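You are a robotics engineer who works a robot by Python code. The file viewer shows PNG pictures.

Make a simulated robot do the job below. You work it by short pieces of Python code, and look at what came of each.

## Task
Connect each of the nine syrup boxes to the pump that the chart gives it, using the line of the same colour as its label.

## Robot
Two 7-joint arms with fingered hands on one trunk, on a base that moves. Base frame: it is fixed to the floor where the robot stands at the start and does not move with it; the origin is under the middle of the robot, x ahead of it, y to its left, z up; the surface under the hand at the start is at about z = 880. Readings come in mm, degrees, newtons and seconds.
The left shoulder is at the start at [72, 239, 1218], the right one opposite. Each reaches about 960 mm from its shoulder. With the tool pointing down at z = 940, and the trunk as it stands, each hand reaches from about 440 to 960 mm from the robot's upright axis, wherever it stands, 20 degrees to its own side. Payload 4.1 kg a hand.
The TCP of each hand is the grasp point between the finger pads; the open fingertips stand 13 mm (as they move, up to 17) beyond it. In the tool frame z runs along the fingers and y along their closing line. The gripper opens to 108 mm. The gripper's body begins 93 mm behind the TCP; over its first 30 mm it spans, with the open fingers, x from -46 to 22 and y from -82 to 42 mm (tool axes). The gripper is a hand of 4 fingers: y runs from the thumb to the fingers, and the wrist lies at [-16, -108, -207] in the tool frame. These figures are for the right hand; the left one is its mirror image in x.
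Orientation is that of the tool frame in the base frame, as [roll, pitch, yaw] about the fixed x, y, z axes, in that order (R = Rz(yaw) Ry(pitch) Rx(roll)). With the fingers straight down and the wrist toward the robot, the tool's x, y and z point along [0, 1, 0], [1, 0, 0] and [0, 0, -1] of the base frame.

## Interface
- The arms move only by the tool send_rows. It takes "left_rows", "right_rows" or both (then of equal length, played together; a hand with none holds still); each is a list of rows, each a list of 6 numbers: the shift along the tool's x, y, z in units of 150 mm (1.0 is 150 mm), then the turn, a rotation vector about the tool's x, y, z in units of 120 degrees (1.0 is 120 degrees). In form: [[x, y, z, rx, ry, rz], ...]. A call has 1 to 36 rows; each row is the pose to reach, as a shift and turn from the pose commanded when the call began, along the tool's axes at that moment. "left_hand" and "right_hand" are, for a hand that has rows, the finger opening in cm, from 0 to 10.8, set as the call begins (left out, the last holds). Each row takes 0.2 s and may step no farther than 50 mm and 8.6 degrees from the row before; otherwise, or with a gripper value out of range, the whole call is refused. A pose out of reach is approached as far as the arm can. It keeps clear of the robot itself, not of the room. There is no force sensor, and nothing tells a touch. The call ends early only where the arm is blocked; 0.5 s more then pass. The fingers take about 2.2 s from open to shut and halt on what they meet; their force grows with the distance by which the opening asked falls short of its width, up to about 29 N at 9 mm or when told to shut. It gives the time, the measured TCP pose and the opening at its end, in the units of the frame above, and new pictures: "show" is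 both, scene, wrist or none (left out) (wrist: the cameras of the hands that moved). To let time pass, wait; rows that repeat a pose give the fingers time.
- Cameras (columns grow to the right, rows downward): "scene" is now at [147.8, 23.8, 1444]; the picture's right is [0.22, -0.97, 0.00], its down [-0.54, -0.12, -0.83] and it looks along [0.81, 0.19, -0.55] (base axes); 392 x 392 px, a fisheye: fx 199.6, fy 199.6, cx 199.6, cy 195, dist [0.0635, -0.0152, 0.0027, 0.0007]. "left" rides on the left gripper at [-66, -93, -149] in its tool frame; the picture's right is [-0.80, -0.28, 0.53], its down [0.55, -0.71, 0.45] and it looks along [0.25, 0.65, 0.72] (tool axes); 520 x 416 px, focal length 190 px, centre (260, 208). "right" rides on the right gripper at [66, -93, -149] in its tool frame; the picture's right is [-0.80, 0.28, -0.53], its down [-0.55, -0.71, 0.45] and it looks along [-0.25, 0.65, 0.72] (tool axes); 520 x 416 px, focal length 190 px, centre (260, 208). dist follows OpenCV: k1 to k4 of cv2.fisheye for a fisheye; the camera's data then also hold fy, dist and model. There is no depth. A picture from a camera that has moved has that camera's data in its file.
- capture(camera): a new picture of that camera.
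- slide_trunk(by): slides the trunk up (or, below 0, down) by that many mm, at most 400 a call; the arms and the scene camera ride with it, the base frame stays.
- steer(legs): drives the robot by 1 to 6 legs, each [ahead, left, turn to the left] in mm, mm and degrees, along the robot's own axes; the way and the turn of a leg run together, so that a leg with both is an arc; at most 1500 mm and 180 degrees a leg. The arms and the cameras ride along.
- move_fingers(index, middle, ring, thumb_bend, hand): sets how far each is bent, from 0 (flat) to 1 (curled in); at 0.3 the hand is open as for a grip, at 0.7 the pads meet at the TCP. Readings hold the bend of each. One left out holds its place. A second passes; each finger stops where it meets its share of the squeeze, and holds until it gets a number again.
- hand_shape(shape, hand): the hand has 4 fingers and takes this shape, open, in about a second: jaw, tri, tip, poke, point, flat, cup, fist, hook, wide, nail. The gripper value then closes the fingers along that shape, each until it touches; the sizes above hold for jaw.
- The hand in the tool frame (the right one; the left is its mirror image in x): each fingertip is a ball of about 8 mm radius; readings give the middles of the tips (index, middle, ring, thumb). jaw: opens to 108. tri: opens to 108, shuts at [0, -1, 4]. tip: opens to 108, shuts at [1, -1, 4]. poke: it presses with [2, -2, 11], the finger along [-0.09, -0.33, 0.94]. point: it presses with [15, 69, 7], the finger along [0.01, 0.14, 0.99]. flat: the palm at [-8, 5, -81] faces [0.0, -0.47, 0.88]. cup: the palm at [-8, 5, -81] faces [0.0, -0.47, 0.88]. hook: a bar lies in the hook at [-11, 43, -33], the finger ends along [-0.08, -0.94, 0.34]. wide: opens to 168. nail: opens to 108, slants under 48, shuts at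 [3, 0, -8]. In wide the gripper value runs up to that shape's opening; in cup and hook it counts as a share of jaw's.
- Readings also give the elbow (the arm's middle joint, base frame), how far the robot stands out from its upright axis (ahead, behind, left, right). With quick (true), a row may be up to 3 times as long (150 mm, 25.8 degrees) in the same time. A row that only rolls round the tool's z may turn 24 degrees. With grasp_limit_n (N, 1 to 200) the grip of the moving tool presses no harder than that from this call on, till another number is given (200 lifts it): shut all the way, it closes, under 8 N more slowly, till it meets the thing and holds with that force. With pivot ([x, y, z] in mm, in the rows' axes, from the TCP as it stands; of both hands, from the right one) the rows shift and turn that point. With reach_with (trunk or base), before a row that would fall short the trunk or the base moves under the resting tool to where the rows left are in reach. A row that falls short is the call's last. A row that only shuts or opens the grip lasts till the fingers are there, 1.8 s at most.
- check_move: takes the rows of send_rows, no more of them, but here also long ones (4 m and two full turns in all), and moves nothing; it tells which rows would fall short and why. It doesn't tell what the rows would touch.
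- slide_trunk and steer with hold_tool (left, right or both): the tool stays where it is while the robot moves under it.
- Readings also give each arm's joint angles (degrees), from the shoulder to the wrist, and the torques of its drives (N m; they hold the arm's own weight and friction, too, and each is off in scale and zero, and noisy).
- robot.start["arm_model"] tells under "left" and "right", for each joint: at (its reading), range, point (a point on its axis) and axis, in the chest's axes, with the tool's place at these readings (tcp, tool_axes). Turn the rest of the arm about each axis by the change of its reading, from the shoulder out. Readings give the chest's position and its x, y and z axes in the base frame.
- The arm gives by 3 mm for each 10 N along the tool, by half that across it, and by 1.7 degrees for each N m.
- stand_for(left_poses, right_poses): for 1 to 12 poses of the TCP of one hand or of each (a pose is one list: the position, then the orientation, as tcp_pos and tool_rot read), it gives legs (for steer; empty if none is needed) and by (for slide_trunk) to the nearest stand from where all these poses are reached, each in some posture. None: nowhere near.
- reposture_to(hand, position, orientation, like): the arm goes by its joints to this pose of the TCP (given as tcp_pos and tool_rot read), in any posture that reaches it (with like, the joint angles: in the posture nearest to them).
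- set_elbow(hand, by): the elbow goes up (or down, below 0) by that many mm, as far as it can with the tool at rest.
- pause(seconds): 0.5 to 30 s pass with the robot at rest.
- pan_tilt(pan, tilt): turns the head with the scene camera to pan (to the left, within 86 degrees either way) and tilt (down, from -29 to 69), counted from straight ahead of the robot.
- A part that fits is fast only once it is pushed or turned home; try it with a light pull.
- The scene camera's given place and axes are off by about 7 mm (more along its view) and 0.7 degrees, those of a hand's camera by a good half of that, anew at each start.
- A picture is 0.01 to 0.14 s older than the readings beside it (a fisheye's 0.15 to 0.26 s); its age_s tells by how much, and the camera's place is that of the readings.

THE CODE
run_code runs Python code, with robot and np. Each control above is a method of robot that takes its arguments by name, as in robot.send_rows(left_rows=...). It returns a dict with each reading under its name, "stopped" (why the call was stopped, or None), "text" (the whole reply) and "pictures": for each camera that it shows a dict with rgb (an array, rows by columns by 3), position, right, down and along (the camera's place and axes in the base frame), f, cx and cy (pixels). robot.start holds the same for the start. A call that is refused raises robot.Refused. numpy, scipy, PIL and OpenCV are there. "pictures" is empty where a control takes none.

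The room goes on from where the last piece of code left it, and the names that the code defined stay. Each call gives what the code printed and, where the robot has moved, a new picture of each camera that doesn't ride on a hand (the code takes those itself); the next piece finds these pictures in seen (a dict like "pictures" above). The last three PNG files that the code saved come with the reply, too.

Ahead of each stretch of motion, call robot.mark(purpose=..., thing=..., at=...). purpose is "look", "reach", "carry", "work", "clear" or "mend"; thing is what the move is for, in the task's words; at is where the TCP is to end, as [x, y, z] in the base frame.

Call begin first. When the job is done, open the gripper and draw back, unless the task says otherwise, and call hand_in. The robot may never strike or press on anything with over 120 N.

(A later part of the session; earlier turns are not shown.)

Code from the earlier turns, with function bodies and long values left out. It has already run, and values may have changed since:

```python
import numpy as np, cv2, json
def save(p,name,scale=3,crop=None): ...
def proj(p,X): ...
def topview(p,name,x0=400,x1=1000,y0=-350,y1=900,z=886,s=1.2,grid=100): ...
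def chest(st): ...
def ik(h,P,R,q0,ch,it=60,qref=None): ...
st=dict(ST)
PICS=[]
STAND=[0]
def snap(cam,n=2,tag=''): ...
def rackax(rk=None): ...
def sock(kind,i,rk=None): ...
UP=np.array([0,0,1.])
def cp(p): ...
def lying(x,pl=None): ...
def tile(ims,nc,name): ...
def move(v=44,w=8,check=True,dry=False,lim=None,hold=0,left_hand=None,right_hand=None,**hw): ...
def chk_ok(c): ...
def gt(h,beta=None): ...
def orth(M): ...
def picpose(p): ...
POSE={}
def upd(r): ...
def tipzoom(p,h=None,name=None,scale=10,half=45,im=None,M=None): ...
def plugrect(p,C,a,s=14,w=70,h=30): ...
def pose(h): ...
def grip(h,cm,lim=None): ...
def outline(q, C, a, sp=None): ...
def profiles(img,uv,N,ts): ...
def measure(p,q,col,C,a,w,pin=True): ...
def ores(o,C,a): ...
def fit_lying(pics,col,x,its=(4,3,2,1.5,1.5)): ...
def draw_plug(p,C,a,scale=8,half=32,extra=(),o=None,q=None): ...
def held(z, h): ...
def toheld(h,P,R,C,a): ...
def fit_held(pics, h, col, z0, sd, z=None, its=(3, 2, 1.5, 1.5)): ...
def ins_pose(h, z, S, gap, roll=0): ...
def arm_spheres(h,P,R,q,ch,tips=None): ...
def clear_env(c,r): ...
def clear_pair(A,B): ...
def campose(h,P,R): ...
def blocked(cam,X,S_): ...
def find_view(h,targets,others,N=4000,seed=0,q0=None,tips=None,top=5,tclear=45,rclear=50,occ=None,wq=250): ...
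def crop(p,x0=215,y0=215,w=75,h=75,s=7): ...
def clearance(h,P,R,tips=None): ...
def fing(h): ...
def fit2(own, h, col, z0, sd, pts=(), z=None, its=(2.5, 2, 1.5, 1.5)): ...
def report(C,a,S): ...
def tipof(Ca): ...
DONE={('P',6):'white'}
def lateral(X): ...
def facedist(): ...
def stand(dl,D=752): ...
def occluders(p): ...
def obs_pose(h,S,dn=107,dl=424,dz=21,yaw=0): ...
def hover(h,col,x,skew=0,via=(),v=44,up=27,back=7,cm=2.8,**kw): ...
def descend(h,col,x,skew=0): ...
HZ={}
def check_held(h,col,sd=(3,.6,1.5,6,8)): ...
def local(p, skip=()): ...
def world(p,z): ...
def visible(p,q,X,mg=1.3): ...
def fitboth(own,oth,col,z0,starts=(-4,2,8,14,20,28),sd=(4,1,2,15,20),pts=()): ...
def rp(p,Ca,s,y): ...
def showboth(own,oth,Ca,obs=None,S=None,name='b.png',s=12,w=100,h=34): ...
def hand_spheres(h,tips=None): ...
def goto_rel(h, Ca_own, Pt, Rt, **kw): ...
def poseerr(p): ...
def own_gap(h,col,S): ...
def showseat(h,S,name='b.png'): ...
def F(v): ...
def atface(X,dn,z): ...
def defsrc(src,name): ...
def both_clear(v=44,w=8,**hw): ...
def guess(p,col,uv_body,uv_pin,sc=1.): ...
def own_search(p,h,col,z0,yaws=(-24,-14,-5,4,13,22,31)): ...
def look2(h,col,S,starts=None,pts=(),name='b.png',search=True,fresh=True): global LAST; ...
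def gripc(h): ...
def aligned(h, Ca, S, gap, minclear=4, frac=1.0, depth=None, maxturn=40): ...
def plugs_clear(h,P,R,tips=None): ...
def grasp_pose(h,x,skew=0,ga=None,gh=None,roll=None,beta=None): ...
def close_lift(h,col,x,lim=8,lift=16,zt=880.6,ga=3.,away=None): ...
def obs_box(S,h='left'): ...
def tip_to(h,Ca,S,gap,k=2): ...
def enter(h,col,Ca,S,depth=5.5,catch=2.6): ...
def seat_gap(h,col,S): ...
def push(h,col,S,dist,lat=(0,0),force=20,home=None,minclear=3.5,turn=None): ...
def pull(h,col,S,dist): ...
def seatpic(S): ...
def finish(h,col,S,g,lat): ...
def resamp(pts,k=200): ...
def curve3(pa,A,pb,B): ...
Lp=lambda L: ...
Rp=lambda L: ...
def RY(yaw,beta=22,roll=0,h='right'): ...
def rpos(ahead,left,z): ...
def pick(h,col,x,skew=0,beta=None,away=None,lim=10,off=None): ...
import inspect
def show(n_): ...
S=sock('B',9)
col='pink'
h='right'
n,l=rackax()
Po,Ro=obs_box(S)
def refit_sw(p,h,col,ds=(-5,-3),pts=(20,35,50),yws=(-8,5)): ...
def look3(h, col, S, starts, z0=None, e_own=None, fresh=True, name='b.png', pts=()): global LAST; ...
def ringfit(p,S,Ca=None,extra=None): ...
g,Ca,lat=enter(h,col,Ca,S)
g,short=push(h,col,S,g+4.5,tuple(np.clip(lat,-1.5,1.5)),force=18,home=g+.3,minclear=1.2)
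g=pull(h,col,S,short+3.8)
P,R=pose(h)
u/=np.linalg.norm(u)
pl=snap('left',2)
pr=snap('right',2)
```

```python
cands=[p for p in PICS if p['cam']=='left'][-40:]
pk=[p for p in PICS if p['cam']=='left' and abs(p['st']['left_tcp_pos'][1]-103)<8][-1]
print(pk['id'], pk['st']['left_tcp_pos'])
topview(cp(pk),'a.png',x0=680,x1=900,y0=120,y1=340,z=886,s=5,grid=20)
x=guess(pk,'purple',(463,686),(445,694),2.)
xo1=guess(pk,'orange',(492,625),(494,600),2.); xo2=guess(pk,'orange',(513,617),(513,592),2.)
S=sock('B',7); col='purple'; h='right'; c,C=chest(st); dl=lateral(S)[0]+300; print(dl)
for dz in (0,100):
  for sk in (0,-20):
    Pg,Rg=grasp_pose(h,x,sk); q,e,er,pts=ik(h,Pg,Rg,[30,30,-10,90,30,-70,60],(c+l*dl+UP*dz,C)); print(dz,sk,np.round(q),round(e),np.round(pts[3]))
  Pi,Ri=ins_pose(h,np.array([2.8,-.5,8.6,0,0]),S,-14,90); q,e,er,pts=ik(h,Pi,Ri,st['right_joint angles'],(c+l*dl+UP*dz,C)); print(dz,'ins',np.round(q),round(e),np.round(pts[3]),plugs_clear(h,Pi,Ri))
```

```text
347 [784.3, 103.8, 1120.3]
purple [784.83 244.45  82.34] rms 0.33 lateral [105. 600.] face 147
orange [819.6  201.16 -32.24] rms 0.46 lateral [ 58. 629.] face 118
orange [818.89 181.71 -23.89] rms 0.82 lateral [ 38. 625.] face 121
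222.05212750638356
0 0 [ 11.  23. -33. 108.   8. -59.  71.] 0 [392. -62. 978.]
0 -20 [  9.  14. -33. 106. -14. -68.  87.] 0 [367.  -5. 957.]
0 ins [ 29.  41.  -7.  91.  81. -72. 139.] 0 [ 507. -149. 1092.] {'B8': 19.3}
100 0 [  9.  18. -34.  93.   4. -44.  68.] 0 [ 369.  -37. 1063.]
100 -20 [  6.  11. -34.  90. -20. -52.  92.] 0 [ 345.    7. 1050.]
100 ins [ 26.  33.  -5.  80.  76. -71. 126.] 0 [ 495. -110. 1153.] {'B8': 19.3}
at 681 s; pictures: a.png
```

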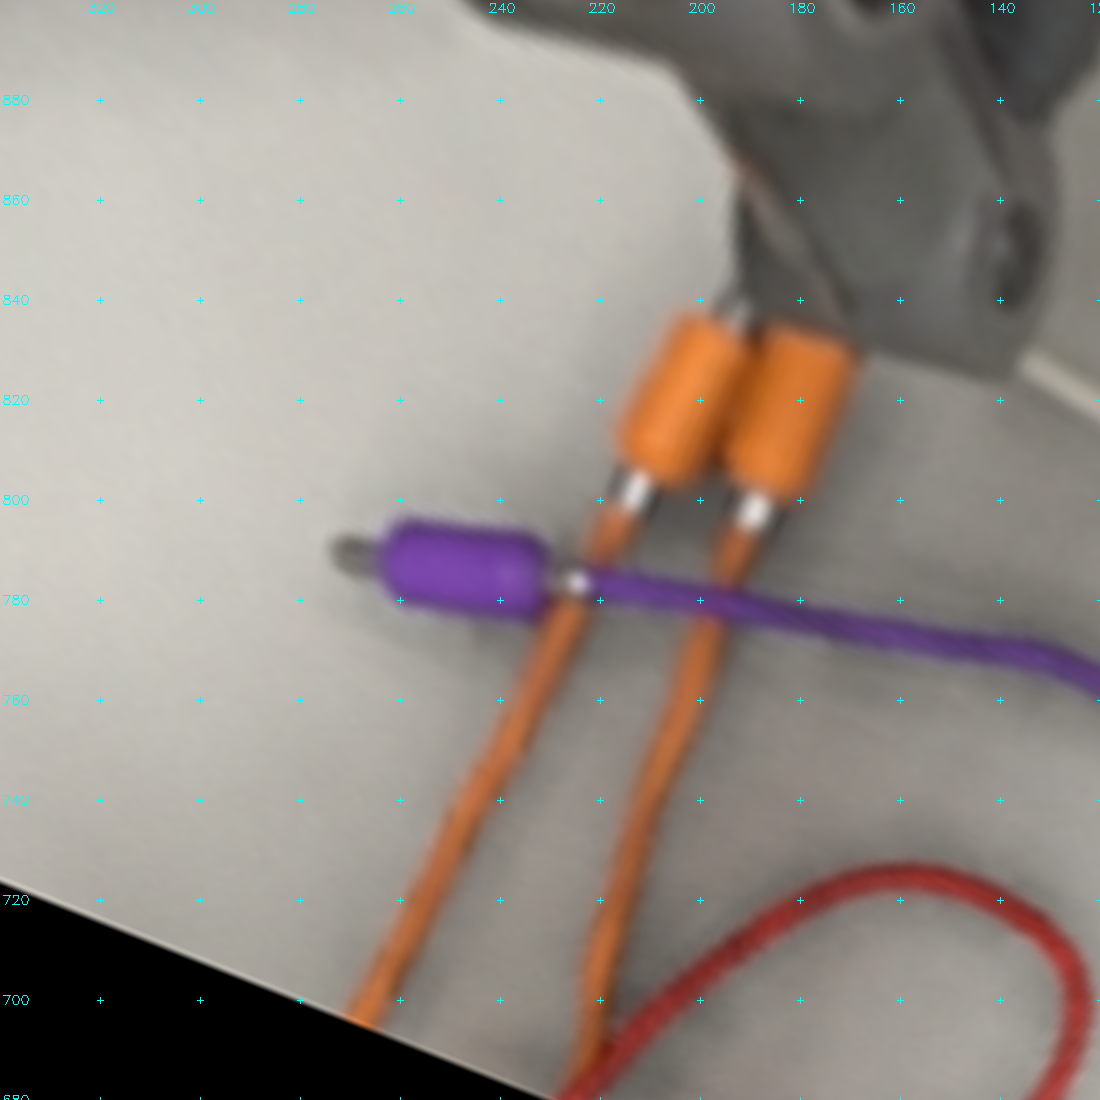

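```python
def hover2(h,col,x,skew=0,ga=3.,via=(),v=44,up=27,back=7,cm=2.8,beta=None,**kw):
    Pg,Rg=grasp_pose(h,x,skew,ga=ga,beta=beta); a=lying(x)[1]
    move(**{h:list(via)+[(Pg+[0,0,up]-a*back,Rg)],h+'_hand':cm},v=v,**kw)
    p=snap(h,1,'over '+col); x2,e,obs=fit_lying([p],col,x); print('plug',x2,'rms %.2f'%e,'moved',x2-x)
    return x2,draw_plug(p,*lying(x2),8,45,o=obs[0]),p
def down2(h,col,x,skew=0,ga=3.,beta=None):
    Pg,Rg=grasp_pose(h,x,skew,ga=ga,beta=beta); move(**{h:[(Pg,Rg)]},v=11)
    p=snap(h,1,'at '+col); x2,e,obs=fit_lying([p],col,x); z=toheld(h,*pose(h),*lying(x2)); print('plug',x2,'rms %.2f'%e,'in tool',z,fing(h))
    im1=draw_plug(p,*lying(x2),7,34,o=obs[0]); tile([im1],1,'a.png'); return x2,z,im1
def pick2(h,col,x,skew=0,ga=3.,beta=None,away=None,lim=10):
    x2,z,im1=down2(h,col,x,skew,ga,beta)
    assert abs(z[1])<4.5 and abs(z[0]-ga)<5 and z[2]>5
    ims=close_lift(h,col,x2,away=away,lim=lim,ga=ga); tile([im1]+[cv2.resize(i,im1.shape[1::-1]) for i in ims],3,'a.png'); return x2
sk=-18; Pg,Rg=grasp_pose(h,x,sk,ga=-1)
Pa=Pg-l*dl+[-10,0,0]; Pa[2]=1105
wr=[(np.array([885,-220,1135.]),RY(18,32,85)),(np.array([830,-130,1150.]),RY(38,32,38)),(Pa,Rg)]
Pl_=obs_box(S)[0]-l*dl+l*250-n*70+UP*30
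wl=[(Pl_,Ro)]
both_clear(right=wr,left=wl,v=44,w=8); move(right=wr,left=wl,dry=True)
```

```text
arms, rack, table, plugs: [[213, 230, 249, 264, 275, 279, 278, 274, 271, 268, 262, 253, 243, 232, 223, 208, 189, 183], [43, 59, 64, 68, 72, 76, 80, 84, 88, 92, 96, 100, 105, 109, 113, 116, 115, 115], [106, 135, 164, 187, 202, 212, 219, 226, 233, 239, 244, 246, 245, 241, 236, 231, 226, 224], [29, 42, 62, 82, 95, 100, 100, 100, 101, 103, 105, 106, 109, 111, 100, 96, 100, 103]]
18 rows every row is in reach
left fingertips at the last pose, as now bent (base frame): [[771.0, 257.0, 1150.0], [750.0, 282.0, 1189.0], [749.0, 302.0, 1193.0], [733.0, 264.0, 1150.0]]
right fingertips at the last pose, as now bent (base frame): [[823.0, 14.0, 1110.0], [785.0, -3.0, 1141.0], [774.0, -19.0, 1139.0], [782.0, 32.0, 1110.0]]
0 [ 940.59 -182.36 1064.5 ] [ 31.38  37.63   8.15  67.28 103.67 -90.89 114.48] 0 0 elbow [ 550.14 -352.33 1091.57]
3 [ 896.09 -207.49 1118.79] [ 24.99  59.09  -5.82  94.05 104.93 -76.92 127.02] 0 0 elbow [ 498.49 -458.37 1164.19]
6 [ 864.97 -186.76 1140.27] [ 29.58  72.76 -19.32 110.32  96.2  -69.69 131.98] 0 0 elbow [ 491.97 -494.12 1244.53]
9 [ 840.86 -145.77 1146.14] [ 39.27  75.89 -32.29 123.22  79.56 -72.41 137.2 ] 0 0 elbow [ 513.25 -489.27 1280.35]
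12 [ 823.05  -84.66 1136.55] [ 45.08  68.19 -42.06 132.66  57.06 -82.14 138.16] 0 0 elbow [ 553.92 -455.59 1255.55]
15 [ 810.69   -9.13 1114.93] [ 46.8   54.67 -52.62 135.4   31.46 -91.31 130.22] 0 0 elbow [ 593.47 -393.29 1197.55]
17 [ 805.22   25.11 1105.  ] [ 46.21  47.71 -56.5  134.28  19.86 -94.47 123.21] 0 0 elbow [ 602.92 -358.29 1165.73]
0 [ 851.2    27.61 1113.67] [ 74.02  28.73 -70.85 105.34  42.66 -69.56  85.19] 0 0 elbow [ 616.59  425.44 1264.18]
3 [ 833.19   70.24 1118.76] [ 72.84  35.71 -70.94 112.5   43.43 -69.2   85.94] 0 0 elbow [ 600.45  469.23 1272.63]
6 [ 815.18  112.87 1123.85] [ 71.31  42.63 -70.43 118.77  44.34 -68.37  85.77] 0 0 elbow [ 578.76  510.68 1280.79]
9 [ 797.17  155.49 1128.94] [ 69.42  49.62 -69.36 124.2   45.56 -66.97  84.73] 0 0 elbow [ 551.55  549.66 1289.21]
12 [ 779.16  198.12 1134.03] [ 67.13  56.74 -67.74 128.8   47.22 -64.91  82.84] 0 0 elbow [ 518.84  585.66 1298.61]
15 [ 761.16  240.75 1139.12] [ 64.43  64.05 -65.61 132.53  49.47 -62.06  80.09] 0 0 elbow [ 480.87  617.81 1309.86]
17 [ 753.05  259.93 1141.42] [ 62.94  67.35 -64.32 133.92  50.74 -60.61  78.48] 0 0 elbow [ 462.21  630.68 1315.12]
at 681 s; pictures: scene
```

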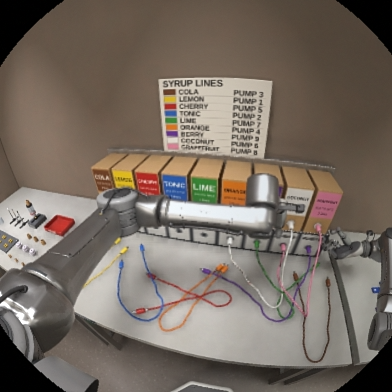

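```python
robot.mark(purpose='reach',thing='berry (purple) line, free plug',at=F(Pg))
move(right=wr,left=wl,v=44,right_hand=2.8)
r=stand(lateral(S)[0]+300)
pr=snap('right',1); pl=snap('left',1); save(pr,'a.png',2); save(pl,'b.png',2)
x,e,obs=fit_lying([pr,pl],col,x); print(x,e)
Pg,Rg=grasp_pose(h,x,sk,ga=-1); both_clear(right=[(Pg,Rg)])
```

```text
right at [ 803.71   25.11 1102.71] off [-1.5   0.   -2.29] 0.2 deg open 28.4 q [ 41  44 -50 134  18 -97 117] elbow z 1131.1
left at [ 753.03  259.37 1141.13] off [-0.02 -0.56 -0.29] 0.3 deg open 23.6 q [ 61  66 -61 134  51 -63  78] elbow z 1300.3
base [173.9, 282.2, 7.2] face 747 t 687.7
[784.02 245.26  83.91] 0.4090402435003427
arms, rack, table, plugs: [[187, 200, 199, 198, 203, 215, 220], [110, 109, 108, 107, 107, 106, 105], [174, 146, 119, 87, 50, 12, -1], [170, 138, 109, 86, 74, 76, 78]]
at 688 s; pictures: scene, a.png, b.png
```

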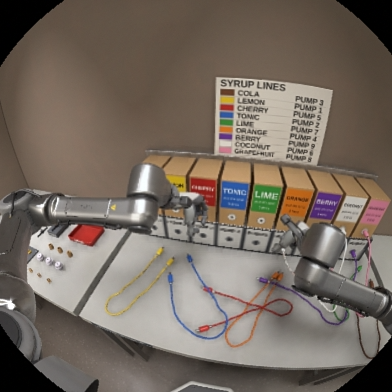

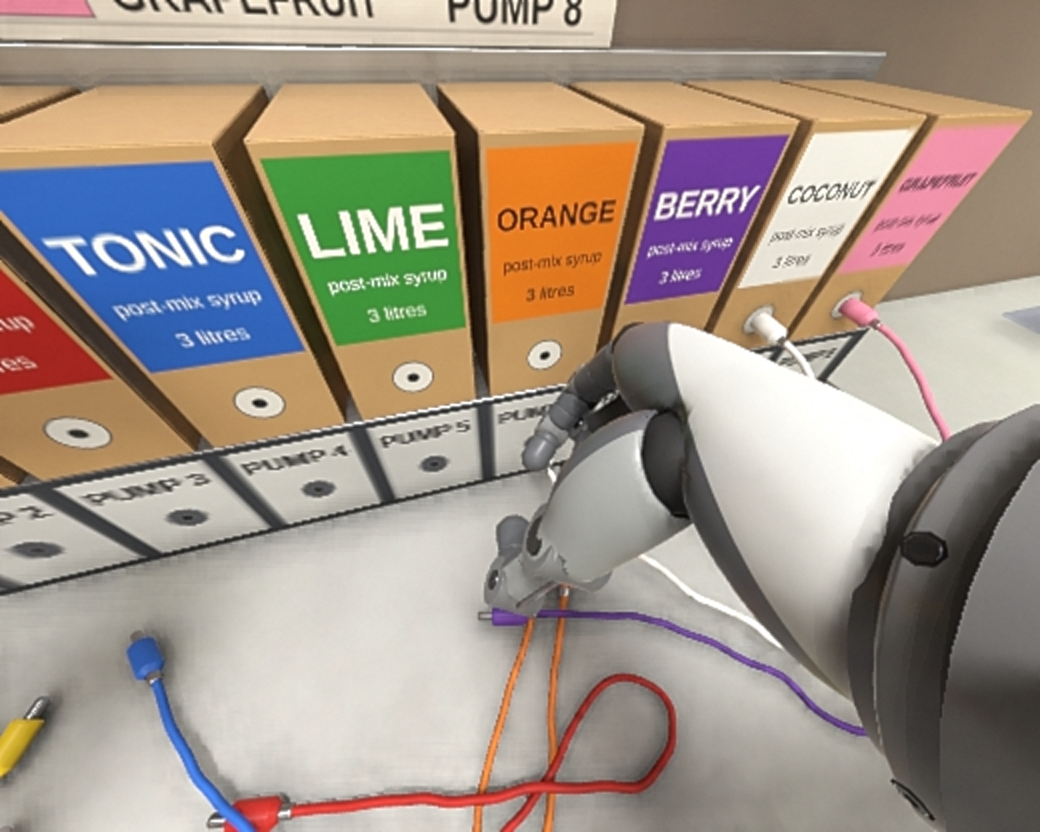

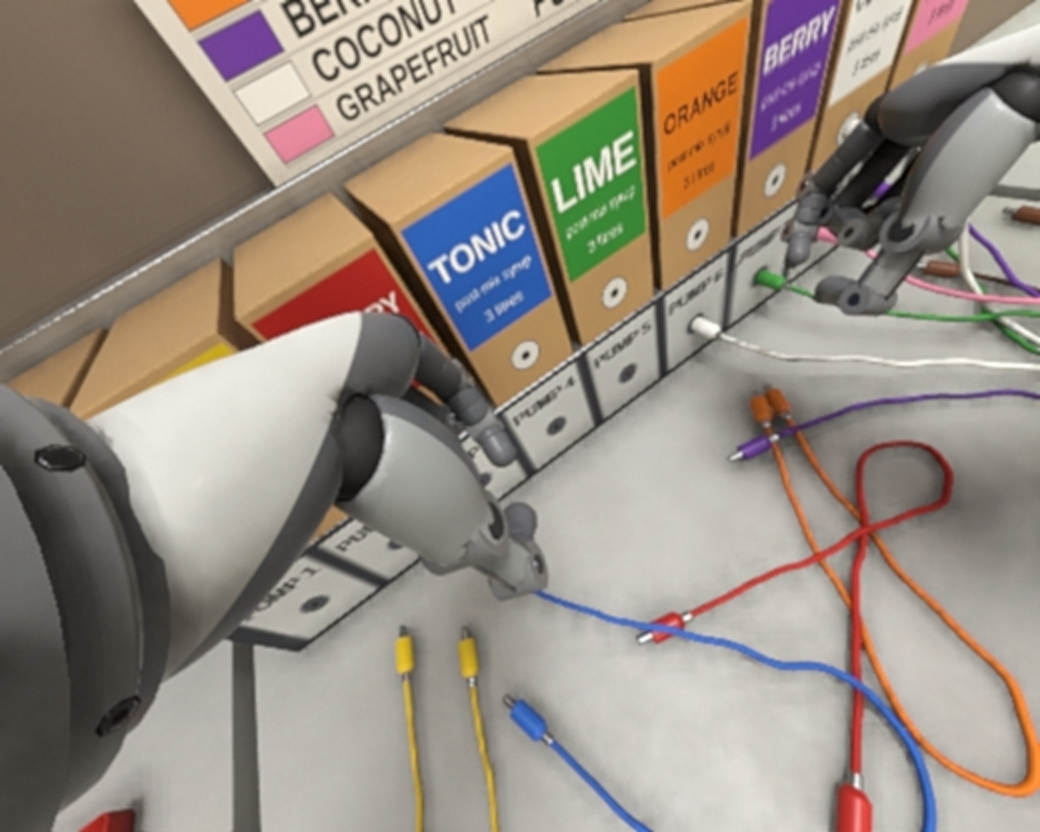

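```python
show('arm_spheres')
c,C=chest(st)
for dz in (0,100):
    q=np.array(st['right_joint angles']); P0,R0_=pose(h)
    for f_ in np.linspace(0,1,8): q,e,er,pts=ik(h,P0+(Pg-P0)*f_,Rg,q,(c+UP*dz,C),it=14)
    A=arm_spheres(h,Pg,Rg,q,(c+UP*dz,C)); ra,ta=clear_env(*A); nh=len(hand_spheres(h)[1]); print(dz,np.round(q),np.round(pts[3]),np.round(ta[nh:]))
```

```text
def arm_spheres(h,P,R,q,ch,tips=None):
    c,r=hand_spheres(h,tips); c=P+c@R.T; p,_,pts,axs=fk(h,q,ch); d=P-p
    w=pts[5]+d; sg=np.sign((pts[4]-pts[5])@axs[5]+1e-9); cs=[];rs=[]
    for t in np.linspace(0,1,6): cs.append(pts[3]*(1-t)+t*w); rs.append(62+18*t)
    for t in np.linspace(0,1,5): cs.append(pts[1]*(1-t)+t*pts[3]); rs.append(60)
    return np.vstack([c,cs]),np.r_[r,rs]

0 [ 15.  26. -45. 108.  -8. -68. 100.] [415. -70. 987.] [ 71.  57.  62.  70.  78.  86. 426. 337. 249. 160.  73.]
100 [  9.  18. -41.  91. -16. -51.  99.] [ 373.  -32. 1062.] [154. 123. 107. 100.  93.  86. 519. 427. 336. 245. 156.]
at 688 s; pictures: none, as the robot has not moved
```

```python
upd(robot.slide_trunk(by=100,hold_tool='both')); STAND[0]+=1
x,im,p=hover2(h,col,x,sk,ga=-1,v=36)
Pg,Rg=grasp_pose(h,x,sk,ga=-1); tp=np.array(st[h+'_fingertips'])
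tile([im,crop(p,200,200,120,120,6)],2,'a.png'); print(fing(h))
```

```text
right at [784.31 236.99 907.88] off [ 0.11 -2.08  1.28] 0.4 deg open 28.4 q [ 22  36 -64  99 -12 -58 124] elbow z 1127.7
plug [783.69 244.97  85.5 ] rms 0.35 moved [-0.33 -0.29  1.59]
t 692.2 open 28.4 idx [0.9, 21.3, -7.5] th [0.1, -21.1, -8.8] mid z -51.4
at 692 s; pictures: scene, a.png
```

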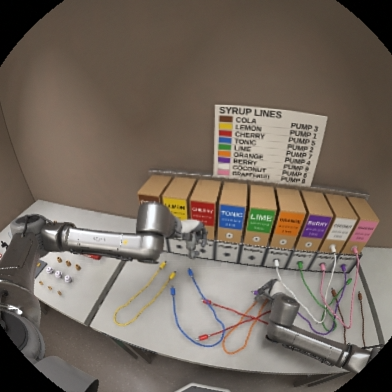

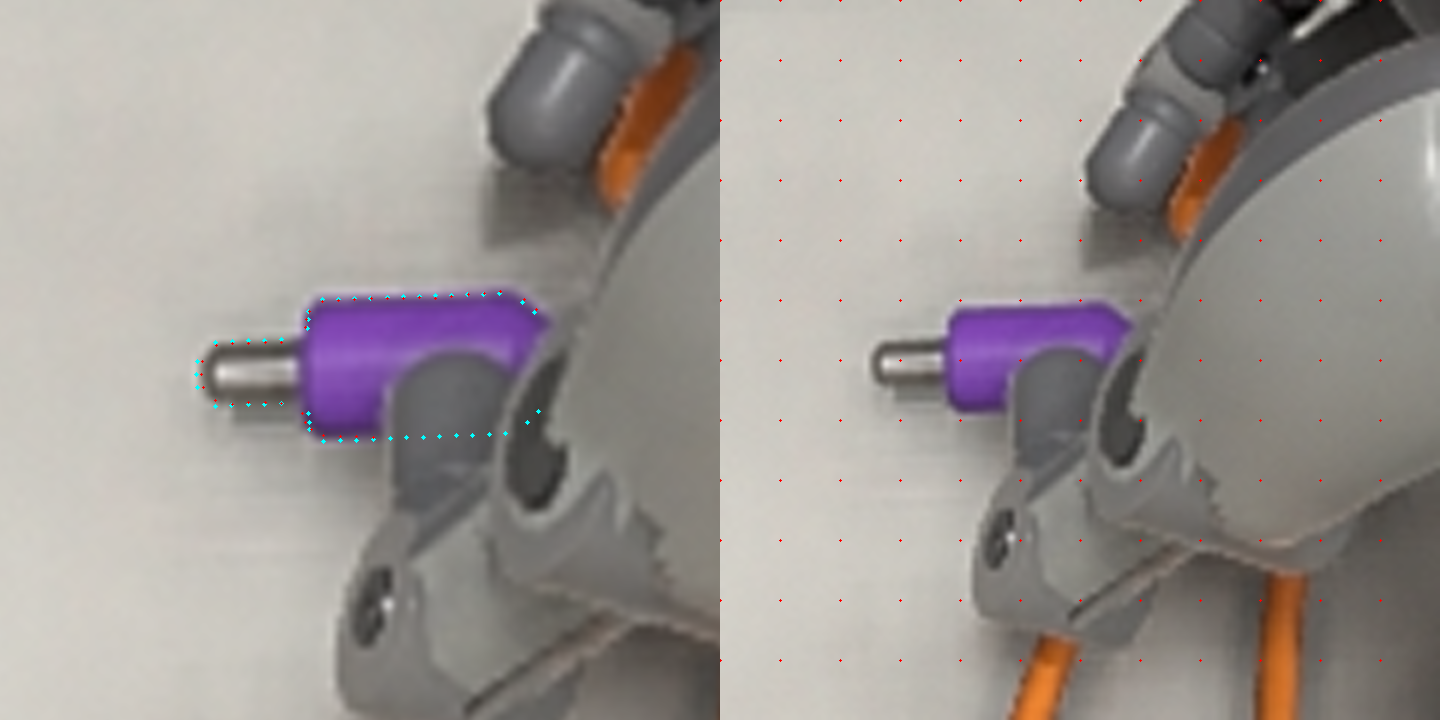

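```python
x=pick2(h,col,x,-20,ga=-.5,lim=10)
pl=snap('left',1); save(crop(pl,340,170,100,80,9),'b.png',1)
```

```text
right at [786.05 247.29 882.95] off [1.41 2.06 3.35] 1.0 deg open 28.4 q [ 22  32 -64  93 -15 -56 125] elbow z 1117.3
plug [783.99 247.97  84.97] rms 0.39 in tool [ -0.26  -2.07   6.28 -19.23   0.64] t 693.5 open 28.4 idx [0.9, 21.3, -7.5] th [0.1, -21.1, -8.8] mid z -51.4
[784.63 247.12 880.19] t 695.5 open 13.5 idx [1.5, 13.9, -7.8] th [0.5, -15.4, -9.0] mid z -57.6
lay [  0.49  -0.88   9.02 -19.25   0.27] gripped [ -0.54  -1.38   8.18 -10.9    0.16] 0.41
right at [783.7  247.7  893.21] off [-0.94  0.58 -2.98] 0.3 deg open 12.5 q [ 22  33 -64  95 -13 -57 125] elbow z 1121.8
t 698.2 open 12.5 idx [2.3, 14.5, -7.1] th [0.5, -15.4, -9.0] mid z -61.7
lifted [-0.26 -1.35  6.35 -9.62  0.74] 0.42
at 698 s; pictures: scene, a.png, b.png
```

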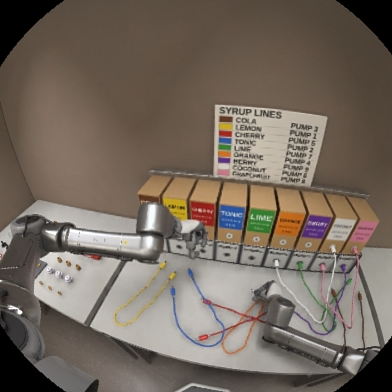

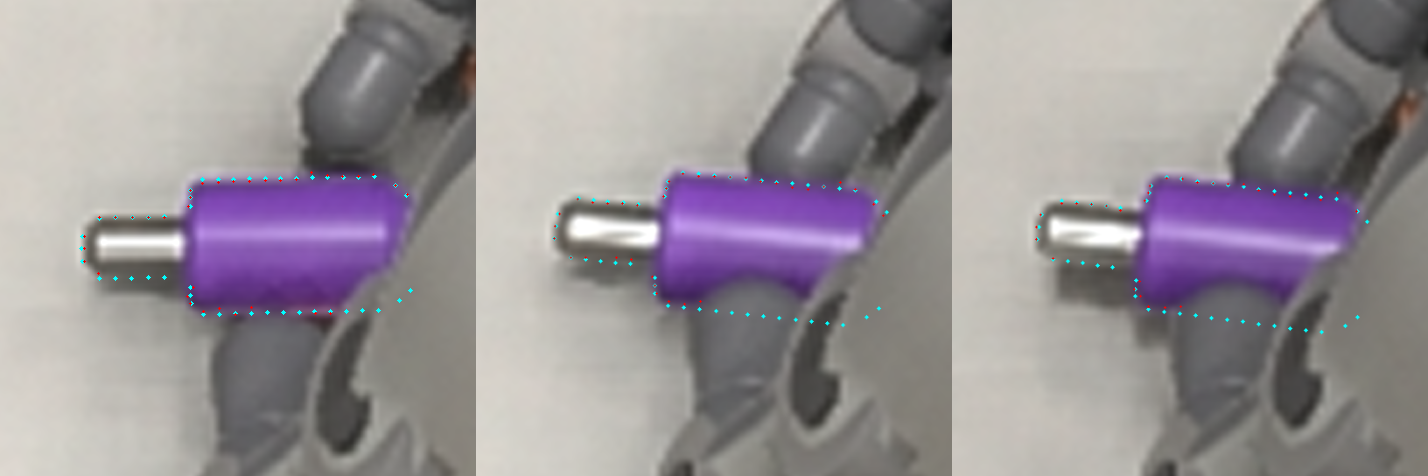

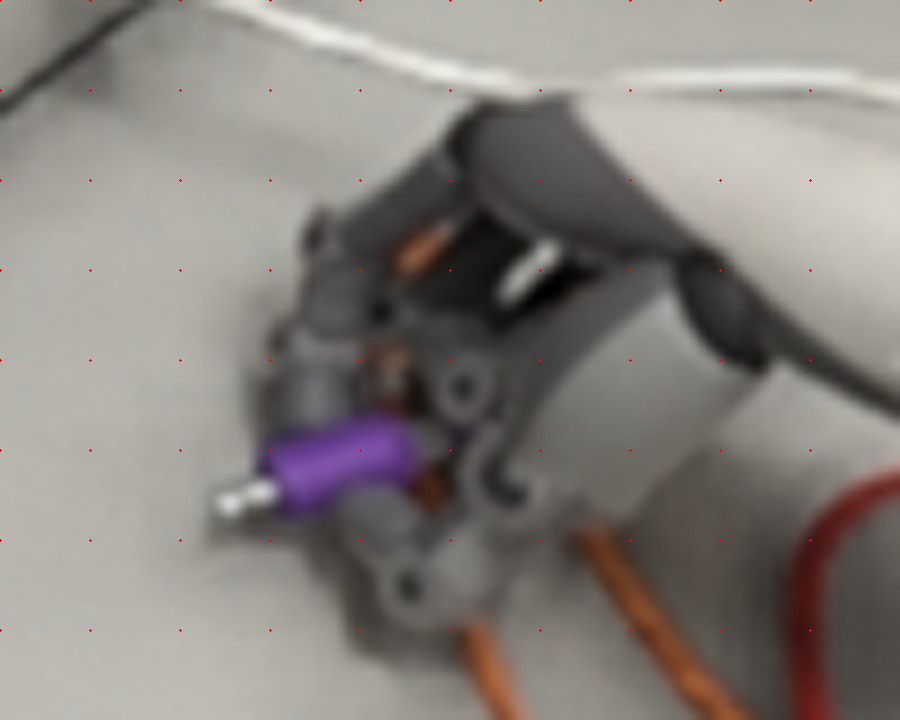

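```python
ARC={'B':[(45,0),(60,-3),(75,-9),(90,-20),(103,-33),(115,-48),(126,-65),(136,-85),(146,-105),(158,-125),(172,-145)],'P':[(45,0),(60,-2),(75,-6),(90,-13),(105,-22),(120,-33),(135,-43)]}
def lines_clear(h,P,R,tips=None):
    n,l=rackax(); c,r=hand_spheres(h,tips); c=P+c@R.T; out={}
    for k in DONE:
        pts=np.array([sock(*k)-n*t+UP*z for t,z in ARC[k[0]]]); d=clear_pair((c,r),(pts,np.full(len(pts),3.)))
        if d<40: out[k[0]+str(k[1])]=round(float(d),1)
    return out
for rl in (35,45,55,65,75,90):
    Pi,Ri=ins_pose(h,np.array([-.3,-1.3,6.4,0,0]),S,-14,rl); q,e,er,pts=ik(h,Pi,Ri,st['right_joint angles'],chest(st))
    print(rl,lines_clear(h,Pi,Ri),plugs_clear(h,Pi,Ri),clearance(h,Pi,Ri),np.round(q),round(e))
    Po,Ro=obs_box(S); ql=ik('left',Po,Ro,st['left_joint angles'],chest(st))[0]
    print('   arms',round(clear_pair(arm_spheres(h,Pi,Ri,q,chest(st)),arm_spheres('left',Po,Ro,ql,chest(st)))))
```

```text
35 {} {'B8': 36.9} (np.float64(6.9), np.float64(159.9)) [ 31.   9.   0.  89.   2. -94. 116.] 0
   arms 93
45 {'B8': 31.2} {'B8': 32.1} (np.float64(6.9), np.float64(153.6)) [ 29.  16.  -2.  90.  18. -92. 122.] 0
   arms 128
55 {'B8': 20.9} {'B8': 25.9} (np.float64(6.9), np.float64(147.8)) [ 28.  21.  -3.  90.  32. -88. 127.] 0
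   arms 140
65 {'B8': 12.9} {'B8': 19.4} (np.float64(6.9), np.float64(142.7)) [ 27.  26.  -5.  89.  45. -83. 130.] 0
   arms 145
75 {'B8': 7.7} {'B8': 16.7} (np.float64(6.9), np.float64(138.3)) [ 26.  33.  -9.  87.  61. -74. 132.] 0
   arms 152
90 {'B8': 2.5} {'B8': 15.4} (np.float64(6.9), np.float64(130.1)) [ 29.  46. -24.  81.  92. -55. 128.] 0
   arms 161
at 698 s; pictures: none, as the robot has not moved
```

```python
P,R=pose(h); zi=HZ[h].copy(); zi[4]=0; zi[3]=-4
Pi,Ri=ins_pose(h,zi,S,18,58); Po,Ro=obs_box(S)
wr=[(P+[-8,-8,60],R),(np.array([790,165,1030.]),RY(42,32,28)),(Pi-n*55+l*8,RY(14,32,55)),(Pi,Ri)]
Pl0=pose('left')[0]; wl=[(Pl0*.6+Po*.4+l*30,Ro),(Po,Ro)]
both_clear(right=wr,left=wl,v=28,w=7)
robot.mark(purpose='carry',thing='berry (purple) line to the berry box',at=F(Pi))
move(right=wr,left=wl,v=28,w=7,right_hand=0,lim=13); print(fing(h))
Ca=look2(h,col,S,starts=np.arange(-20,31,6)); save(LAST[1],'a.png',2)
```

```text
arms, rack, table, plugs: [[202, 185, 177, 177, 181, 178, 171, 169, 172, 168, 165, 163, 159, 151, 139, 135], [112, 106, 100, 95, 91, 86, 82, 78, 75, 71, 68, 64, 61, 57, 49, 40], [28, 54, 78, 94, 106, 119, 131, 140, 142, 144, 145, 146, 147, 147, 147, 147], [82, 84, 88, 90, 95, 103, 114, 123, 122, 114, 108, 99, 86, 68, 51, 46]]
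right at [ 909.97   80.98 1053.29] off [ 0.27  0.14 -1.6 ] 0.2 deg open 11.6 q [ 27  42 -24 100  51 -77 149] elbow z 1186.1
left at [ 824.87  242.02 1110.93] off [-1.27  0.51 -0.49] 0.3 deg open 23.6 q [ 62  24 -72 100  31 -67  83] elbow z 1277.1
t 702.5 open 11.6 idx [2.8, 14.4, -6.8] th [1.1, -15.0, -9.6] mid z -63.1
still moving
still moving
still moving
still moving
own 22.3 [-0.18 -0.96  6.61 -3.9   2.3 ]
rings ([-0.16, 0.0, -0.69], 48) ([0.0, 0.02, -0.56], 48)
  score 66.7 [22.  22.4] [ 0.42 -1.12  6.98 -8.8  10.89]
  score 65.5 [21.7 22. ] [ 0.36 -1.36  7.   -8.44 11.02]
  score 65.3 [21.6 22. ] [ 0.37 -1.35  7.   -8.28 11.01]
pin end: gap 18.0 left -4.7 up 3.2 | yaw -6.6 pitch 9.5
at 714 s; pictures: scene, b.png, a.png
```

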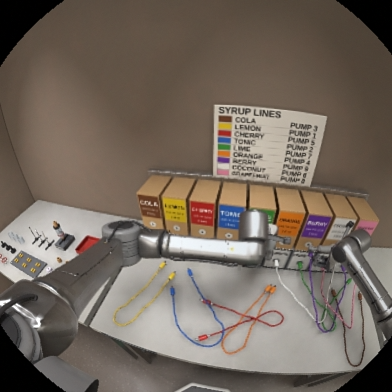

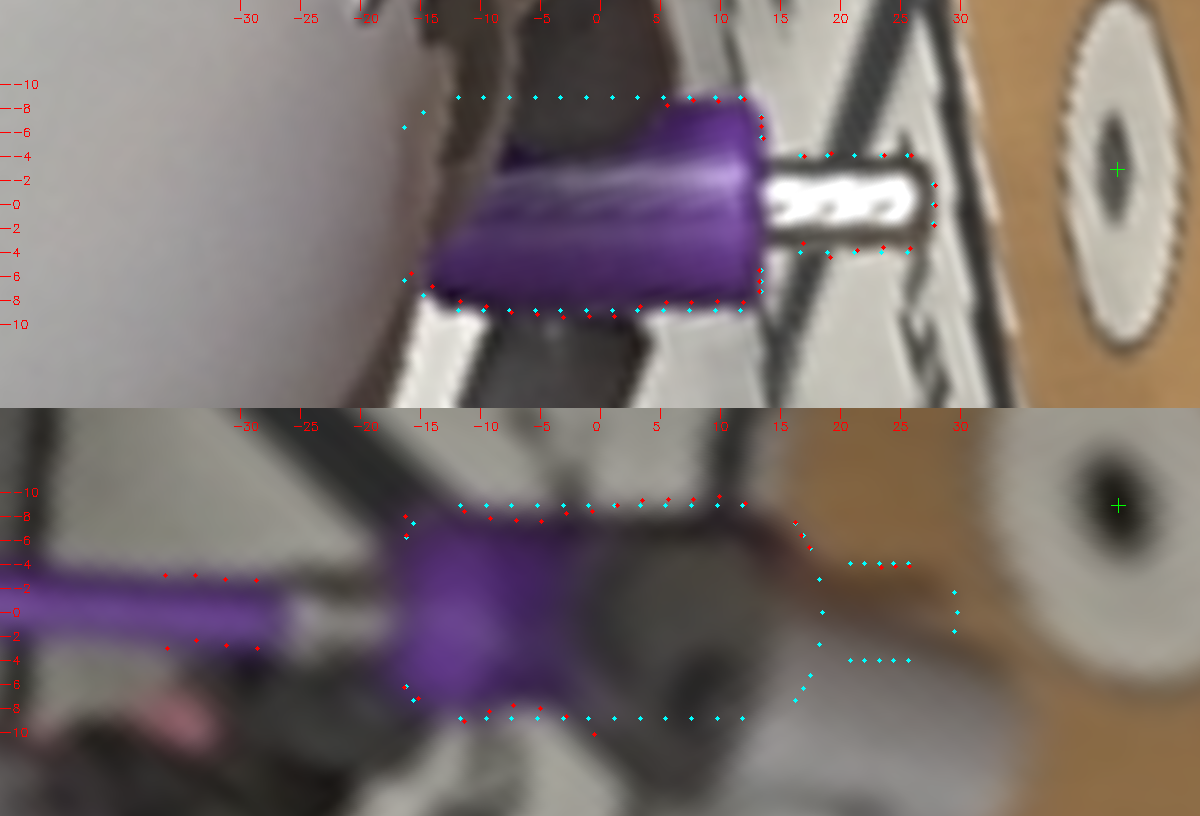

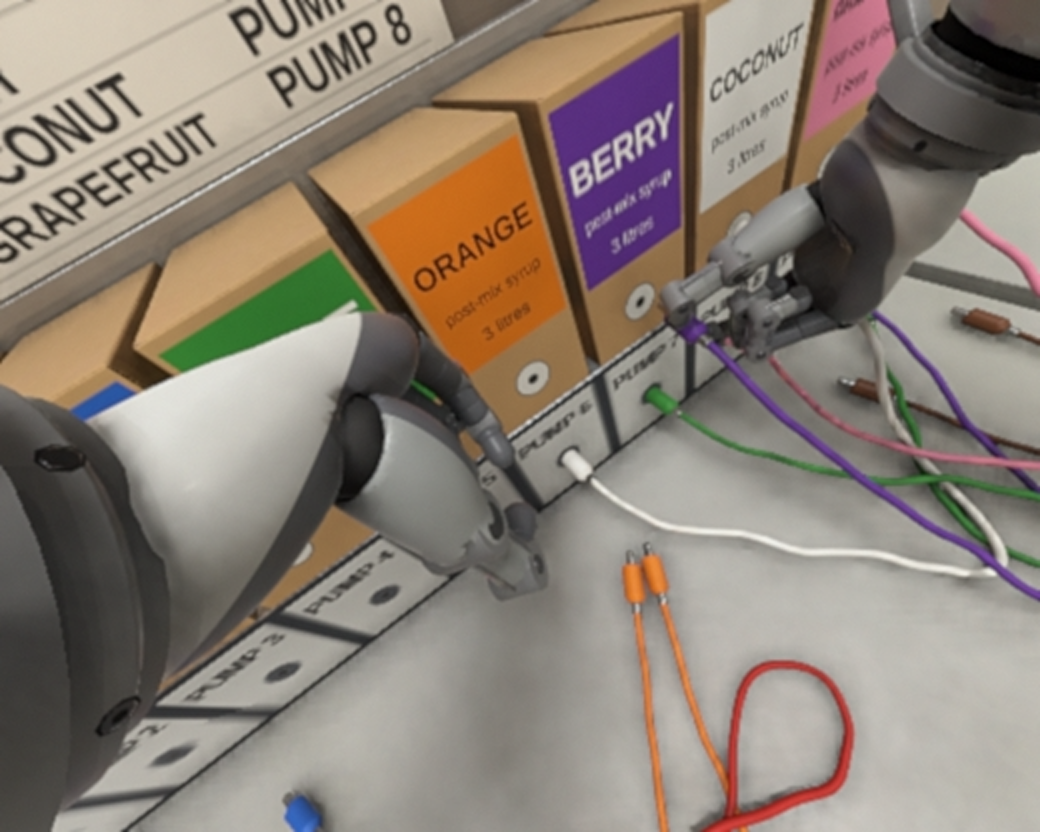

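```python
src=inspect.getsource(look2).replace('range(5)','range(2)').replace('<.15','<.2').replace("            print('still moving')\n","")
import linecache
def redef(src,name):
    fn='<%s_%d>'%(name,len(linecache.cache)); linecache.cache[fn]=(len(src),None,src.splitlines(True),fn); exec(compile(src,fn,'exec'),globals())
redef(src,'look2')
POSE[h]=poseerr(LAST[0]); Pt,Rt=aligned(h,Ca,S,gap=5,depth=4); print(lines_clear(h,Pt+n*19,Rt))
Po,Ro=obs_pose('left',S,dn=107,dl=205,dz=-30)
both_clear(right=[(Pt,Rt)],left=[(Po,Ro)],v=20,w=3)
move(right=[(Pt,Rt)],left=[(Po,Ro)],v=20,w=3)
Ca=look2(h,col,S,search=False,starts=HZ[h][4]+np.array([-6,0,6,12])); print(fing(h))
```

```text
left tipped by 6.5, clearance 5.3
{'B8': 24.8}
arms, rack, table, plugs: [[139, 143, 148, 155, 163, 166], [38, 35, 30, 23, 17, 14], [145, 145, 145, 145, 146, 146], [45, 44, 43, 41, 40, 39]]
right at [ 922.02   86.59 1054.28] off [0.96 0.87 1.07] 0.3 deg open 11.0 q [ 32  42 -25  93  56 -82 148] elbow z 1200.3
left at [ 823.76  270.1  1030.49] off [ 1.6  -1.15  1.07] 0.3 deg open 23.6 q [ 56  25 -75  95  24 -58  82] elbow z 1240.1
rings ([0.35, -0.56, -0.42], 41) ([0.06, -0.28, -0.66], 28)
  score 66.5 [19.2 23.7] [ 0.81 -1.21  6.79 -8.89 12.14]
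  score 66.4 [19.3 23.6] [ 0.83 -1.22  6.79 -8.86 12.13]
  score 66.3 [19.2 23.6] [ 0.83 -1.22  6.79 -8.86 12.13]
pin end: gap 3.4 left 1.0 up 1.5 | yaw -6.6 pitch 4.3
t 720.6 open 11.0 idx [2.3, 13.7, -7.2] th [1.1, -15.0, -9.6] mid z -63.1
at 721 s; pictures: scene, b.png
```

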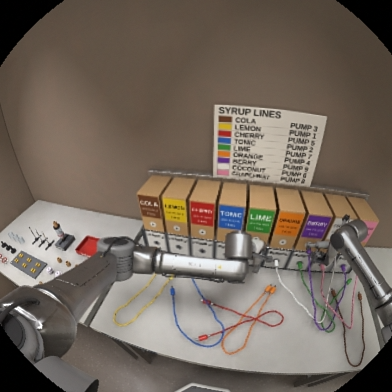

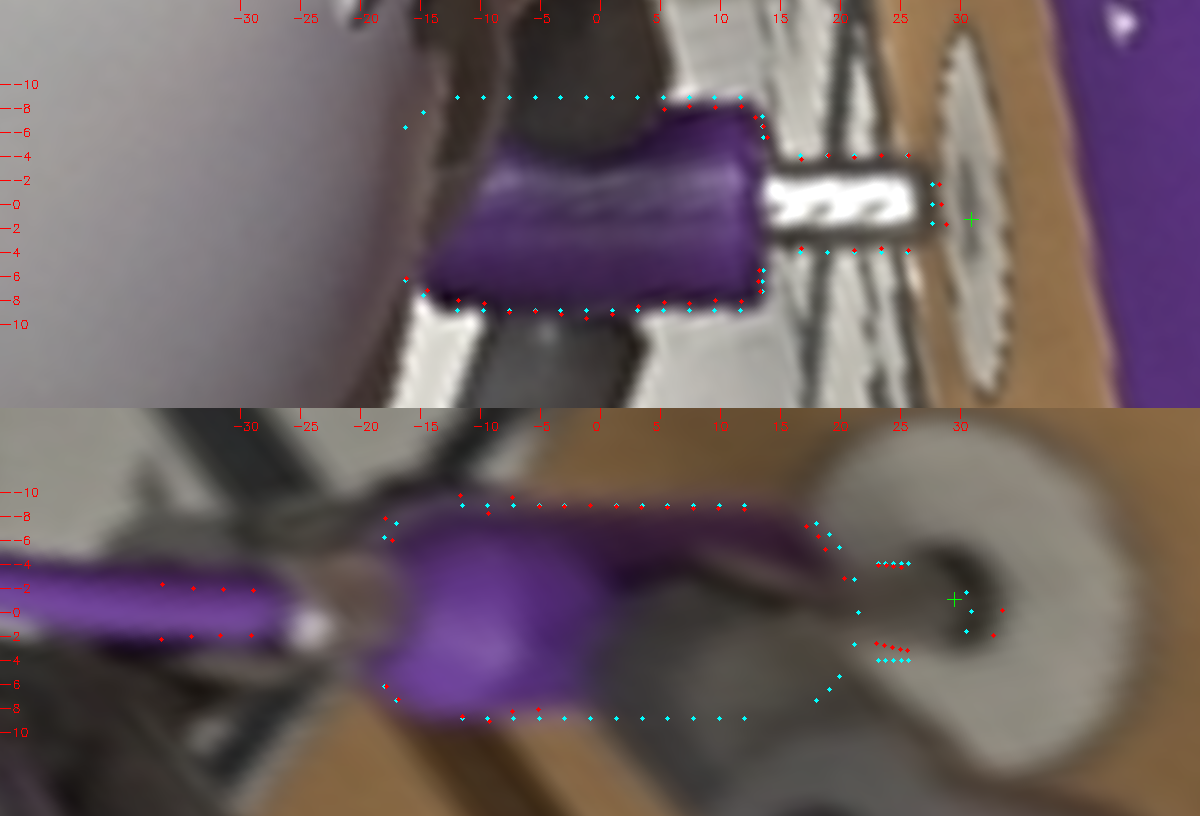

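```python
robot.mark(purpose='work',thing='berry (purple) plug into the berry box',at=F(S-n*14))
g,Ca,lat=enter(h,col,Ca,S)
if g<12.3:
    g,short=finish(h,col,S,g,lat)
```

```text
hand off [-2.48  0.65 -0.62] t 722.4 open 12.1 idx [1.8, 12.8, -8.8] th [1.1, -15.0, -9.6] mid z -63.1
rings ([1.45, 1.31, -0.35], 43) ([0.07, -0.23, -0.67], 27)
  score 58.1 [16.3 21. ] [-0.07 -1.47  7.23 -9.68  4.39]
  score 57.8 [16.3 20.8] [-0.06 -1.43  7.22 -9.65  4.37]
  score 57.8 [16.2 20.9] [-0.06 -1.43  7.23 -9.67  4.35]
pin end: gap -3.9 left -0.3 up 0.3 | yaw 0.5 pitch 0.7
body to face 10.5 (free 8.9); grip left -0.6 up -0.1
rings ([0.12, 1.35, -0.33], 35) ([0.03, -0.27, -0.54], 23)
  score 61.3 [19.6 21.6] [-0.58 -0.    5.42 -5.82  1.45]
pin end: gap -13.7 left -0.4 up -2.3 | yaw 0.7 pitch -0.9
pushed (back 2.0, turn 2.6): body to face 0.7 arm short 3.2 clear 4.0 t 723.8 open 11.9 idx [1.8, 12.8, -8.8] th [0.8, -14.5, -9.0] mid z -63.1
rings ([-1.04, 1.31, -0.26], 36) ([0.05, -0.14, -0.73], 20)
  score 61.2 [16.2 22.8] [-0.01 -0.85  6.93 -6.03  2.07]
pin end: gap -13.7 left -1.0 up -1.4 | yaw 0.1 pitch -0.2
pulled: body to face 0.7 hand moved 0.3
at 724 s; pictures: scene, b.png, s.png, a.png
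```

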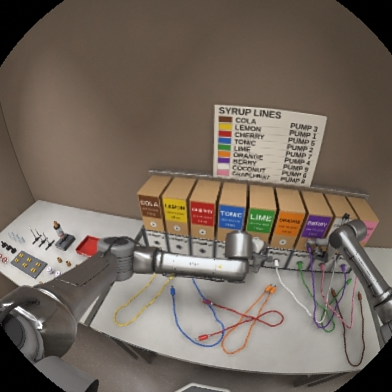

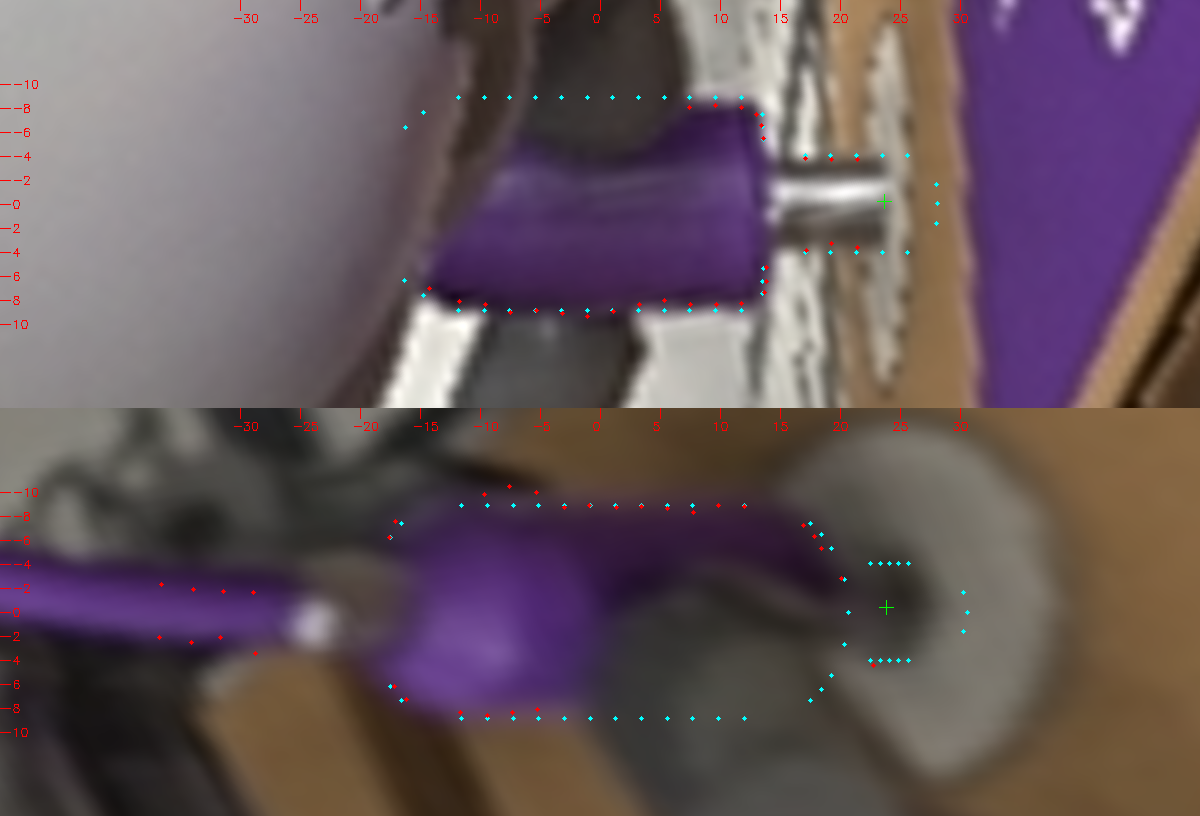

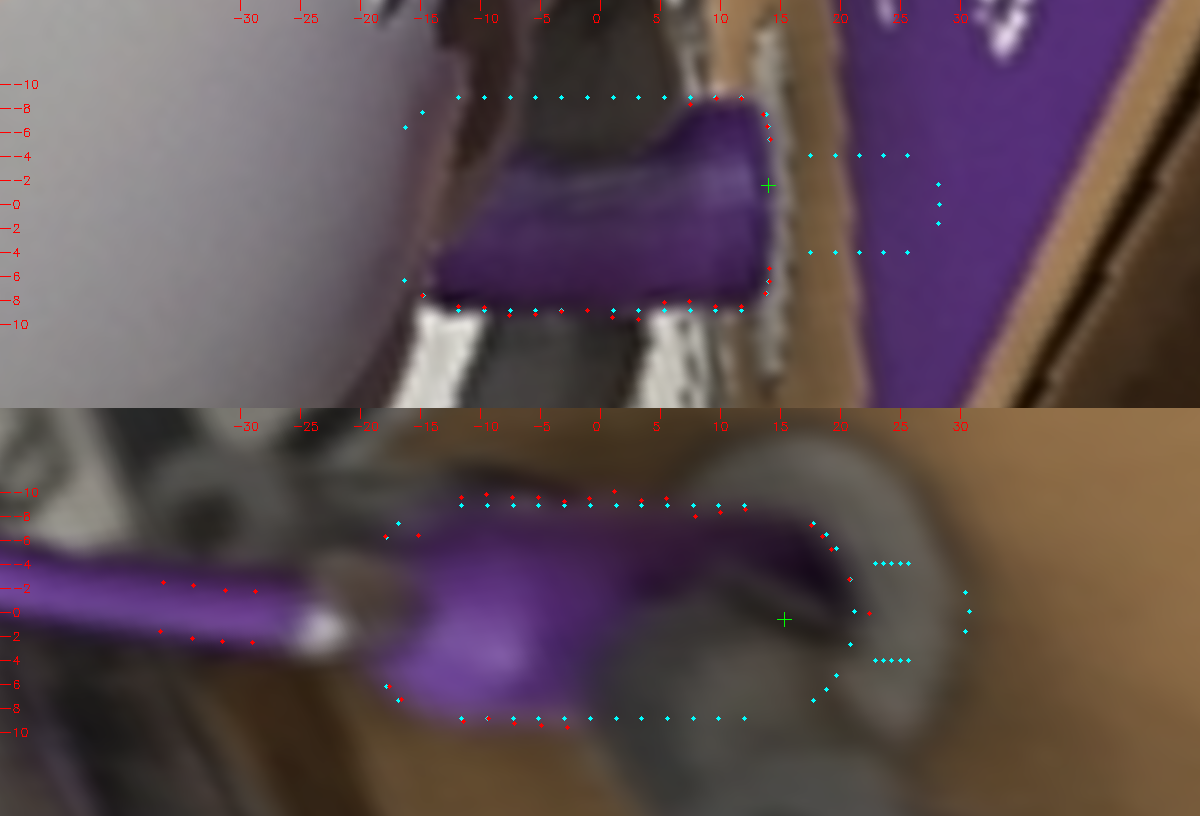

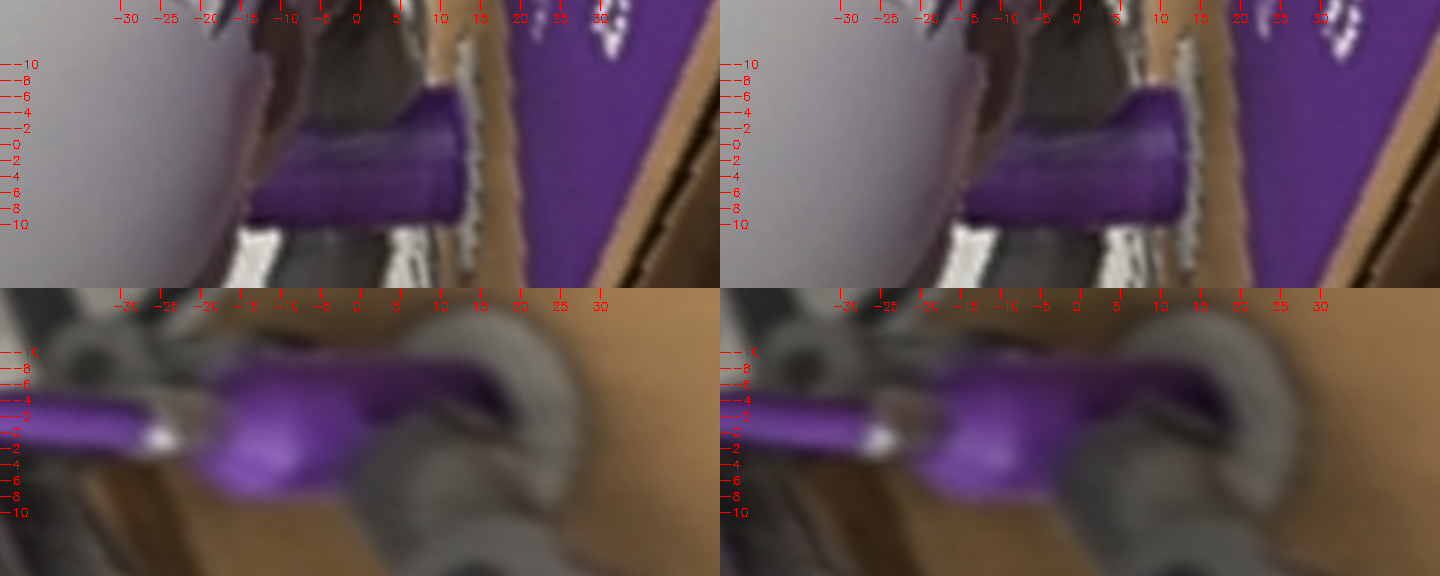

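```python
def release(h,kind,i,col,thing,back=26,up=40):
    DONE[(kind,i)]=col; n,l=rackax()
    P,R=pose(h); u=R@gt(h)[1]; u=u-n*(u@n); u/=np.linalg.norm(u)
    robot.mark(purpose='clear',thing=thing,at=F(P-n*back+u*up))
    grip(h,2.7)
    return [(P-n*5+u*15,R),(P-n*back+u*up,R)]
pl=snap('left',2)
xo1=guess(pl,'orange',proj(cp(pl),lying(xo1)[0]),proj(cp(pl),lying(xo1)[0]+lying(xo1)[1]*20)); xo2=guess(pl,'orange',proj(cp(pl),lying(xo2)[0]),proj(cp(pl),lying(xo2)[0]+lying(xo2)[1]*20))
topview(cp(pl),'a.png',x0=660,x1=900,y0=100,y1=340,z=884,s=4.5,grid=20); save(pl,'b.png',2)
wrel=release(h,'B',7,'purple','berry (purple) plug')
```

```text
orange [818.96 204.14 -28.55] rms 0.24 lateral [-158.  624.] face 118
orange [815.52 183.19 -20.05] rms 0.63 lateral [-179.  618.] face 124
right opening 28.4 tips [[1.3, 21.9, -8.2], [-9.9, -5.4, -52.5], [-27.1, -7.5, -60.4], [-0.8, -21.6, -9.7]] t 726.0
at 726 s; pictures: scene, a.png, b.png
```

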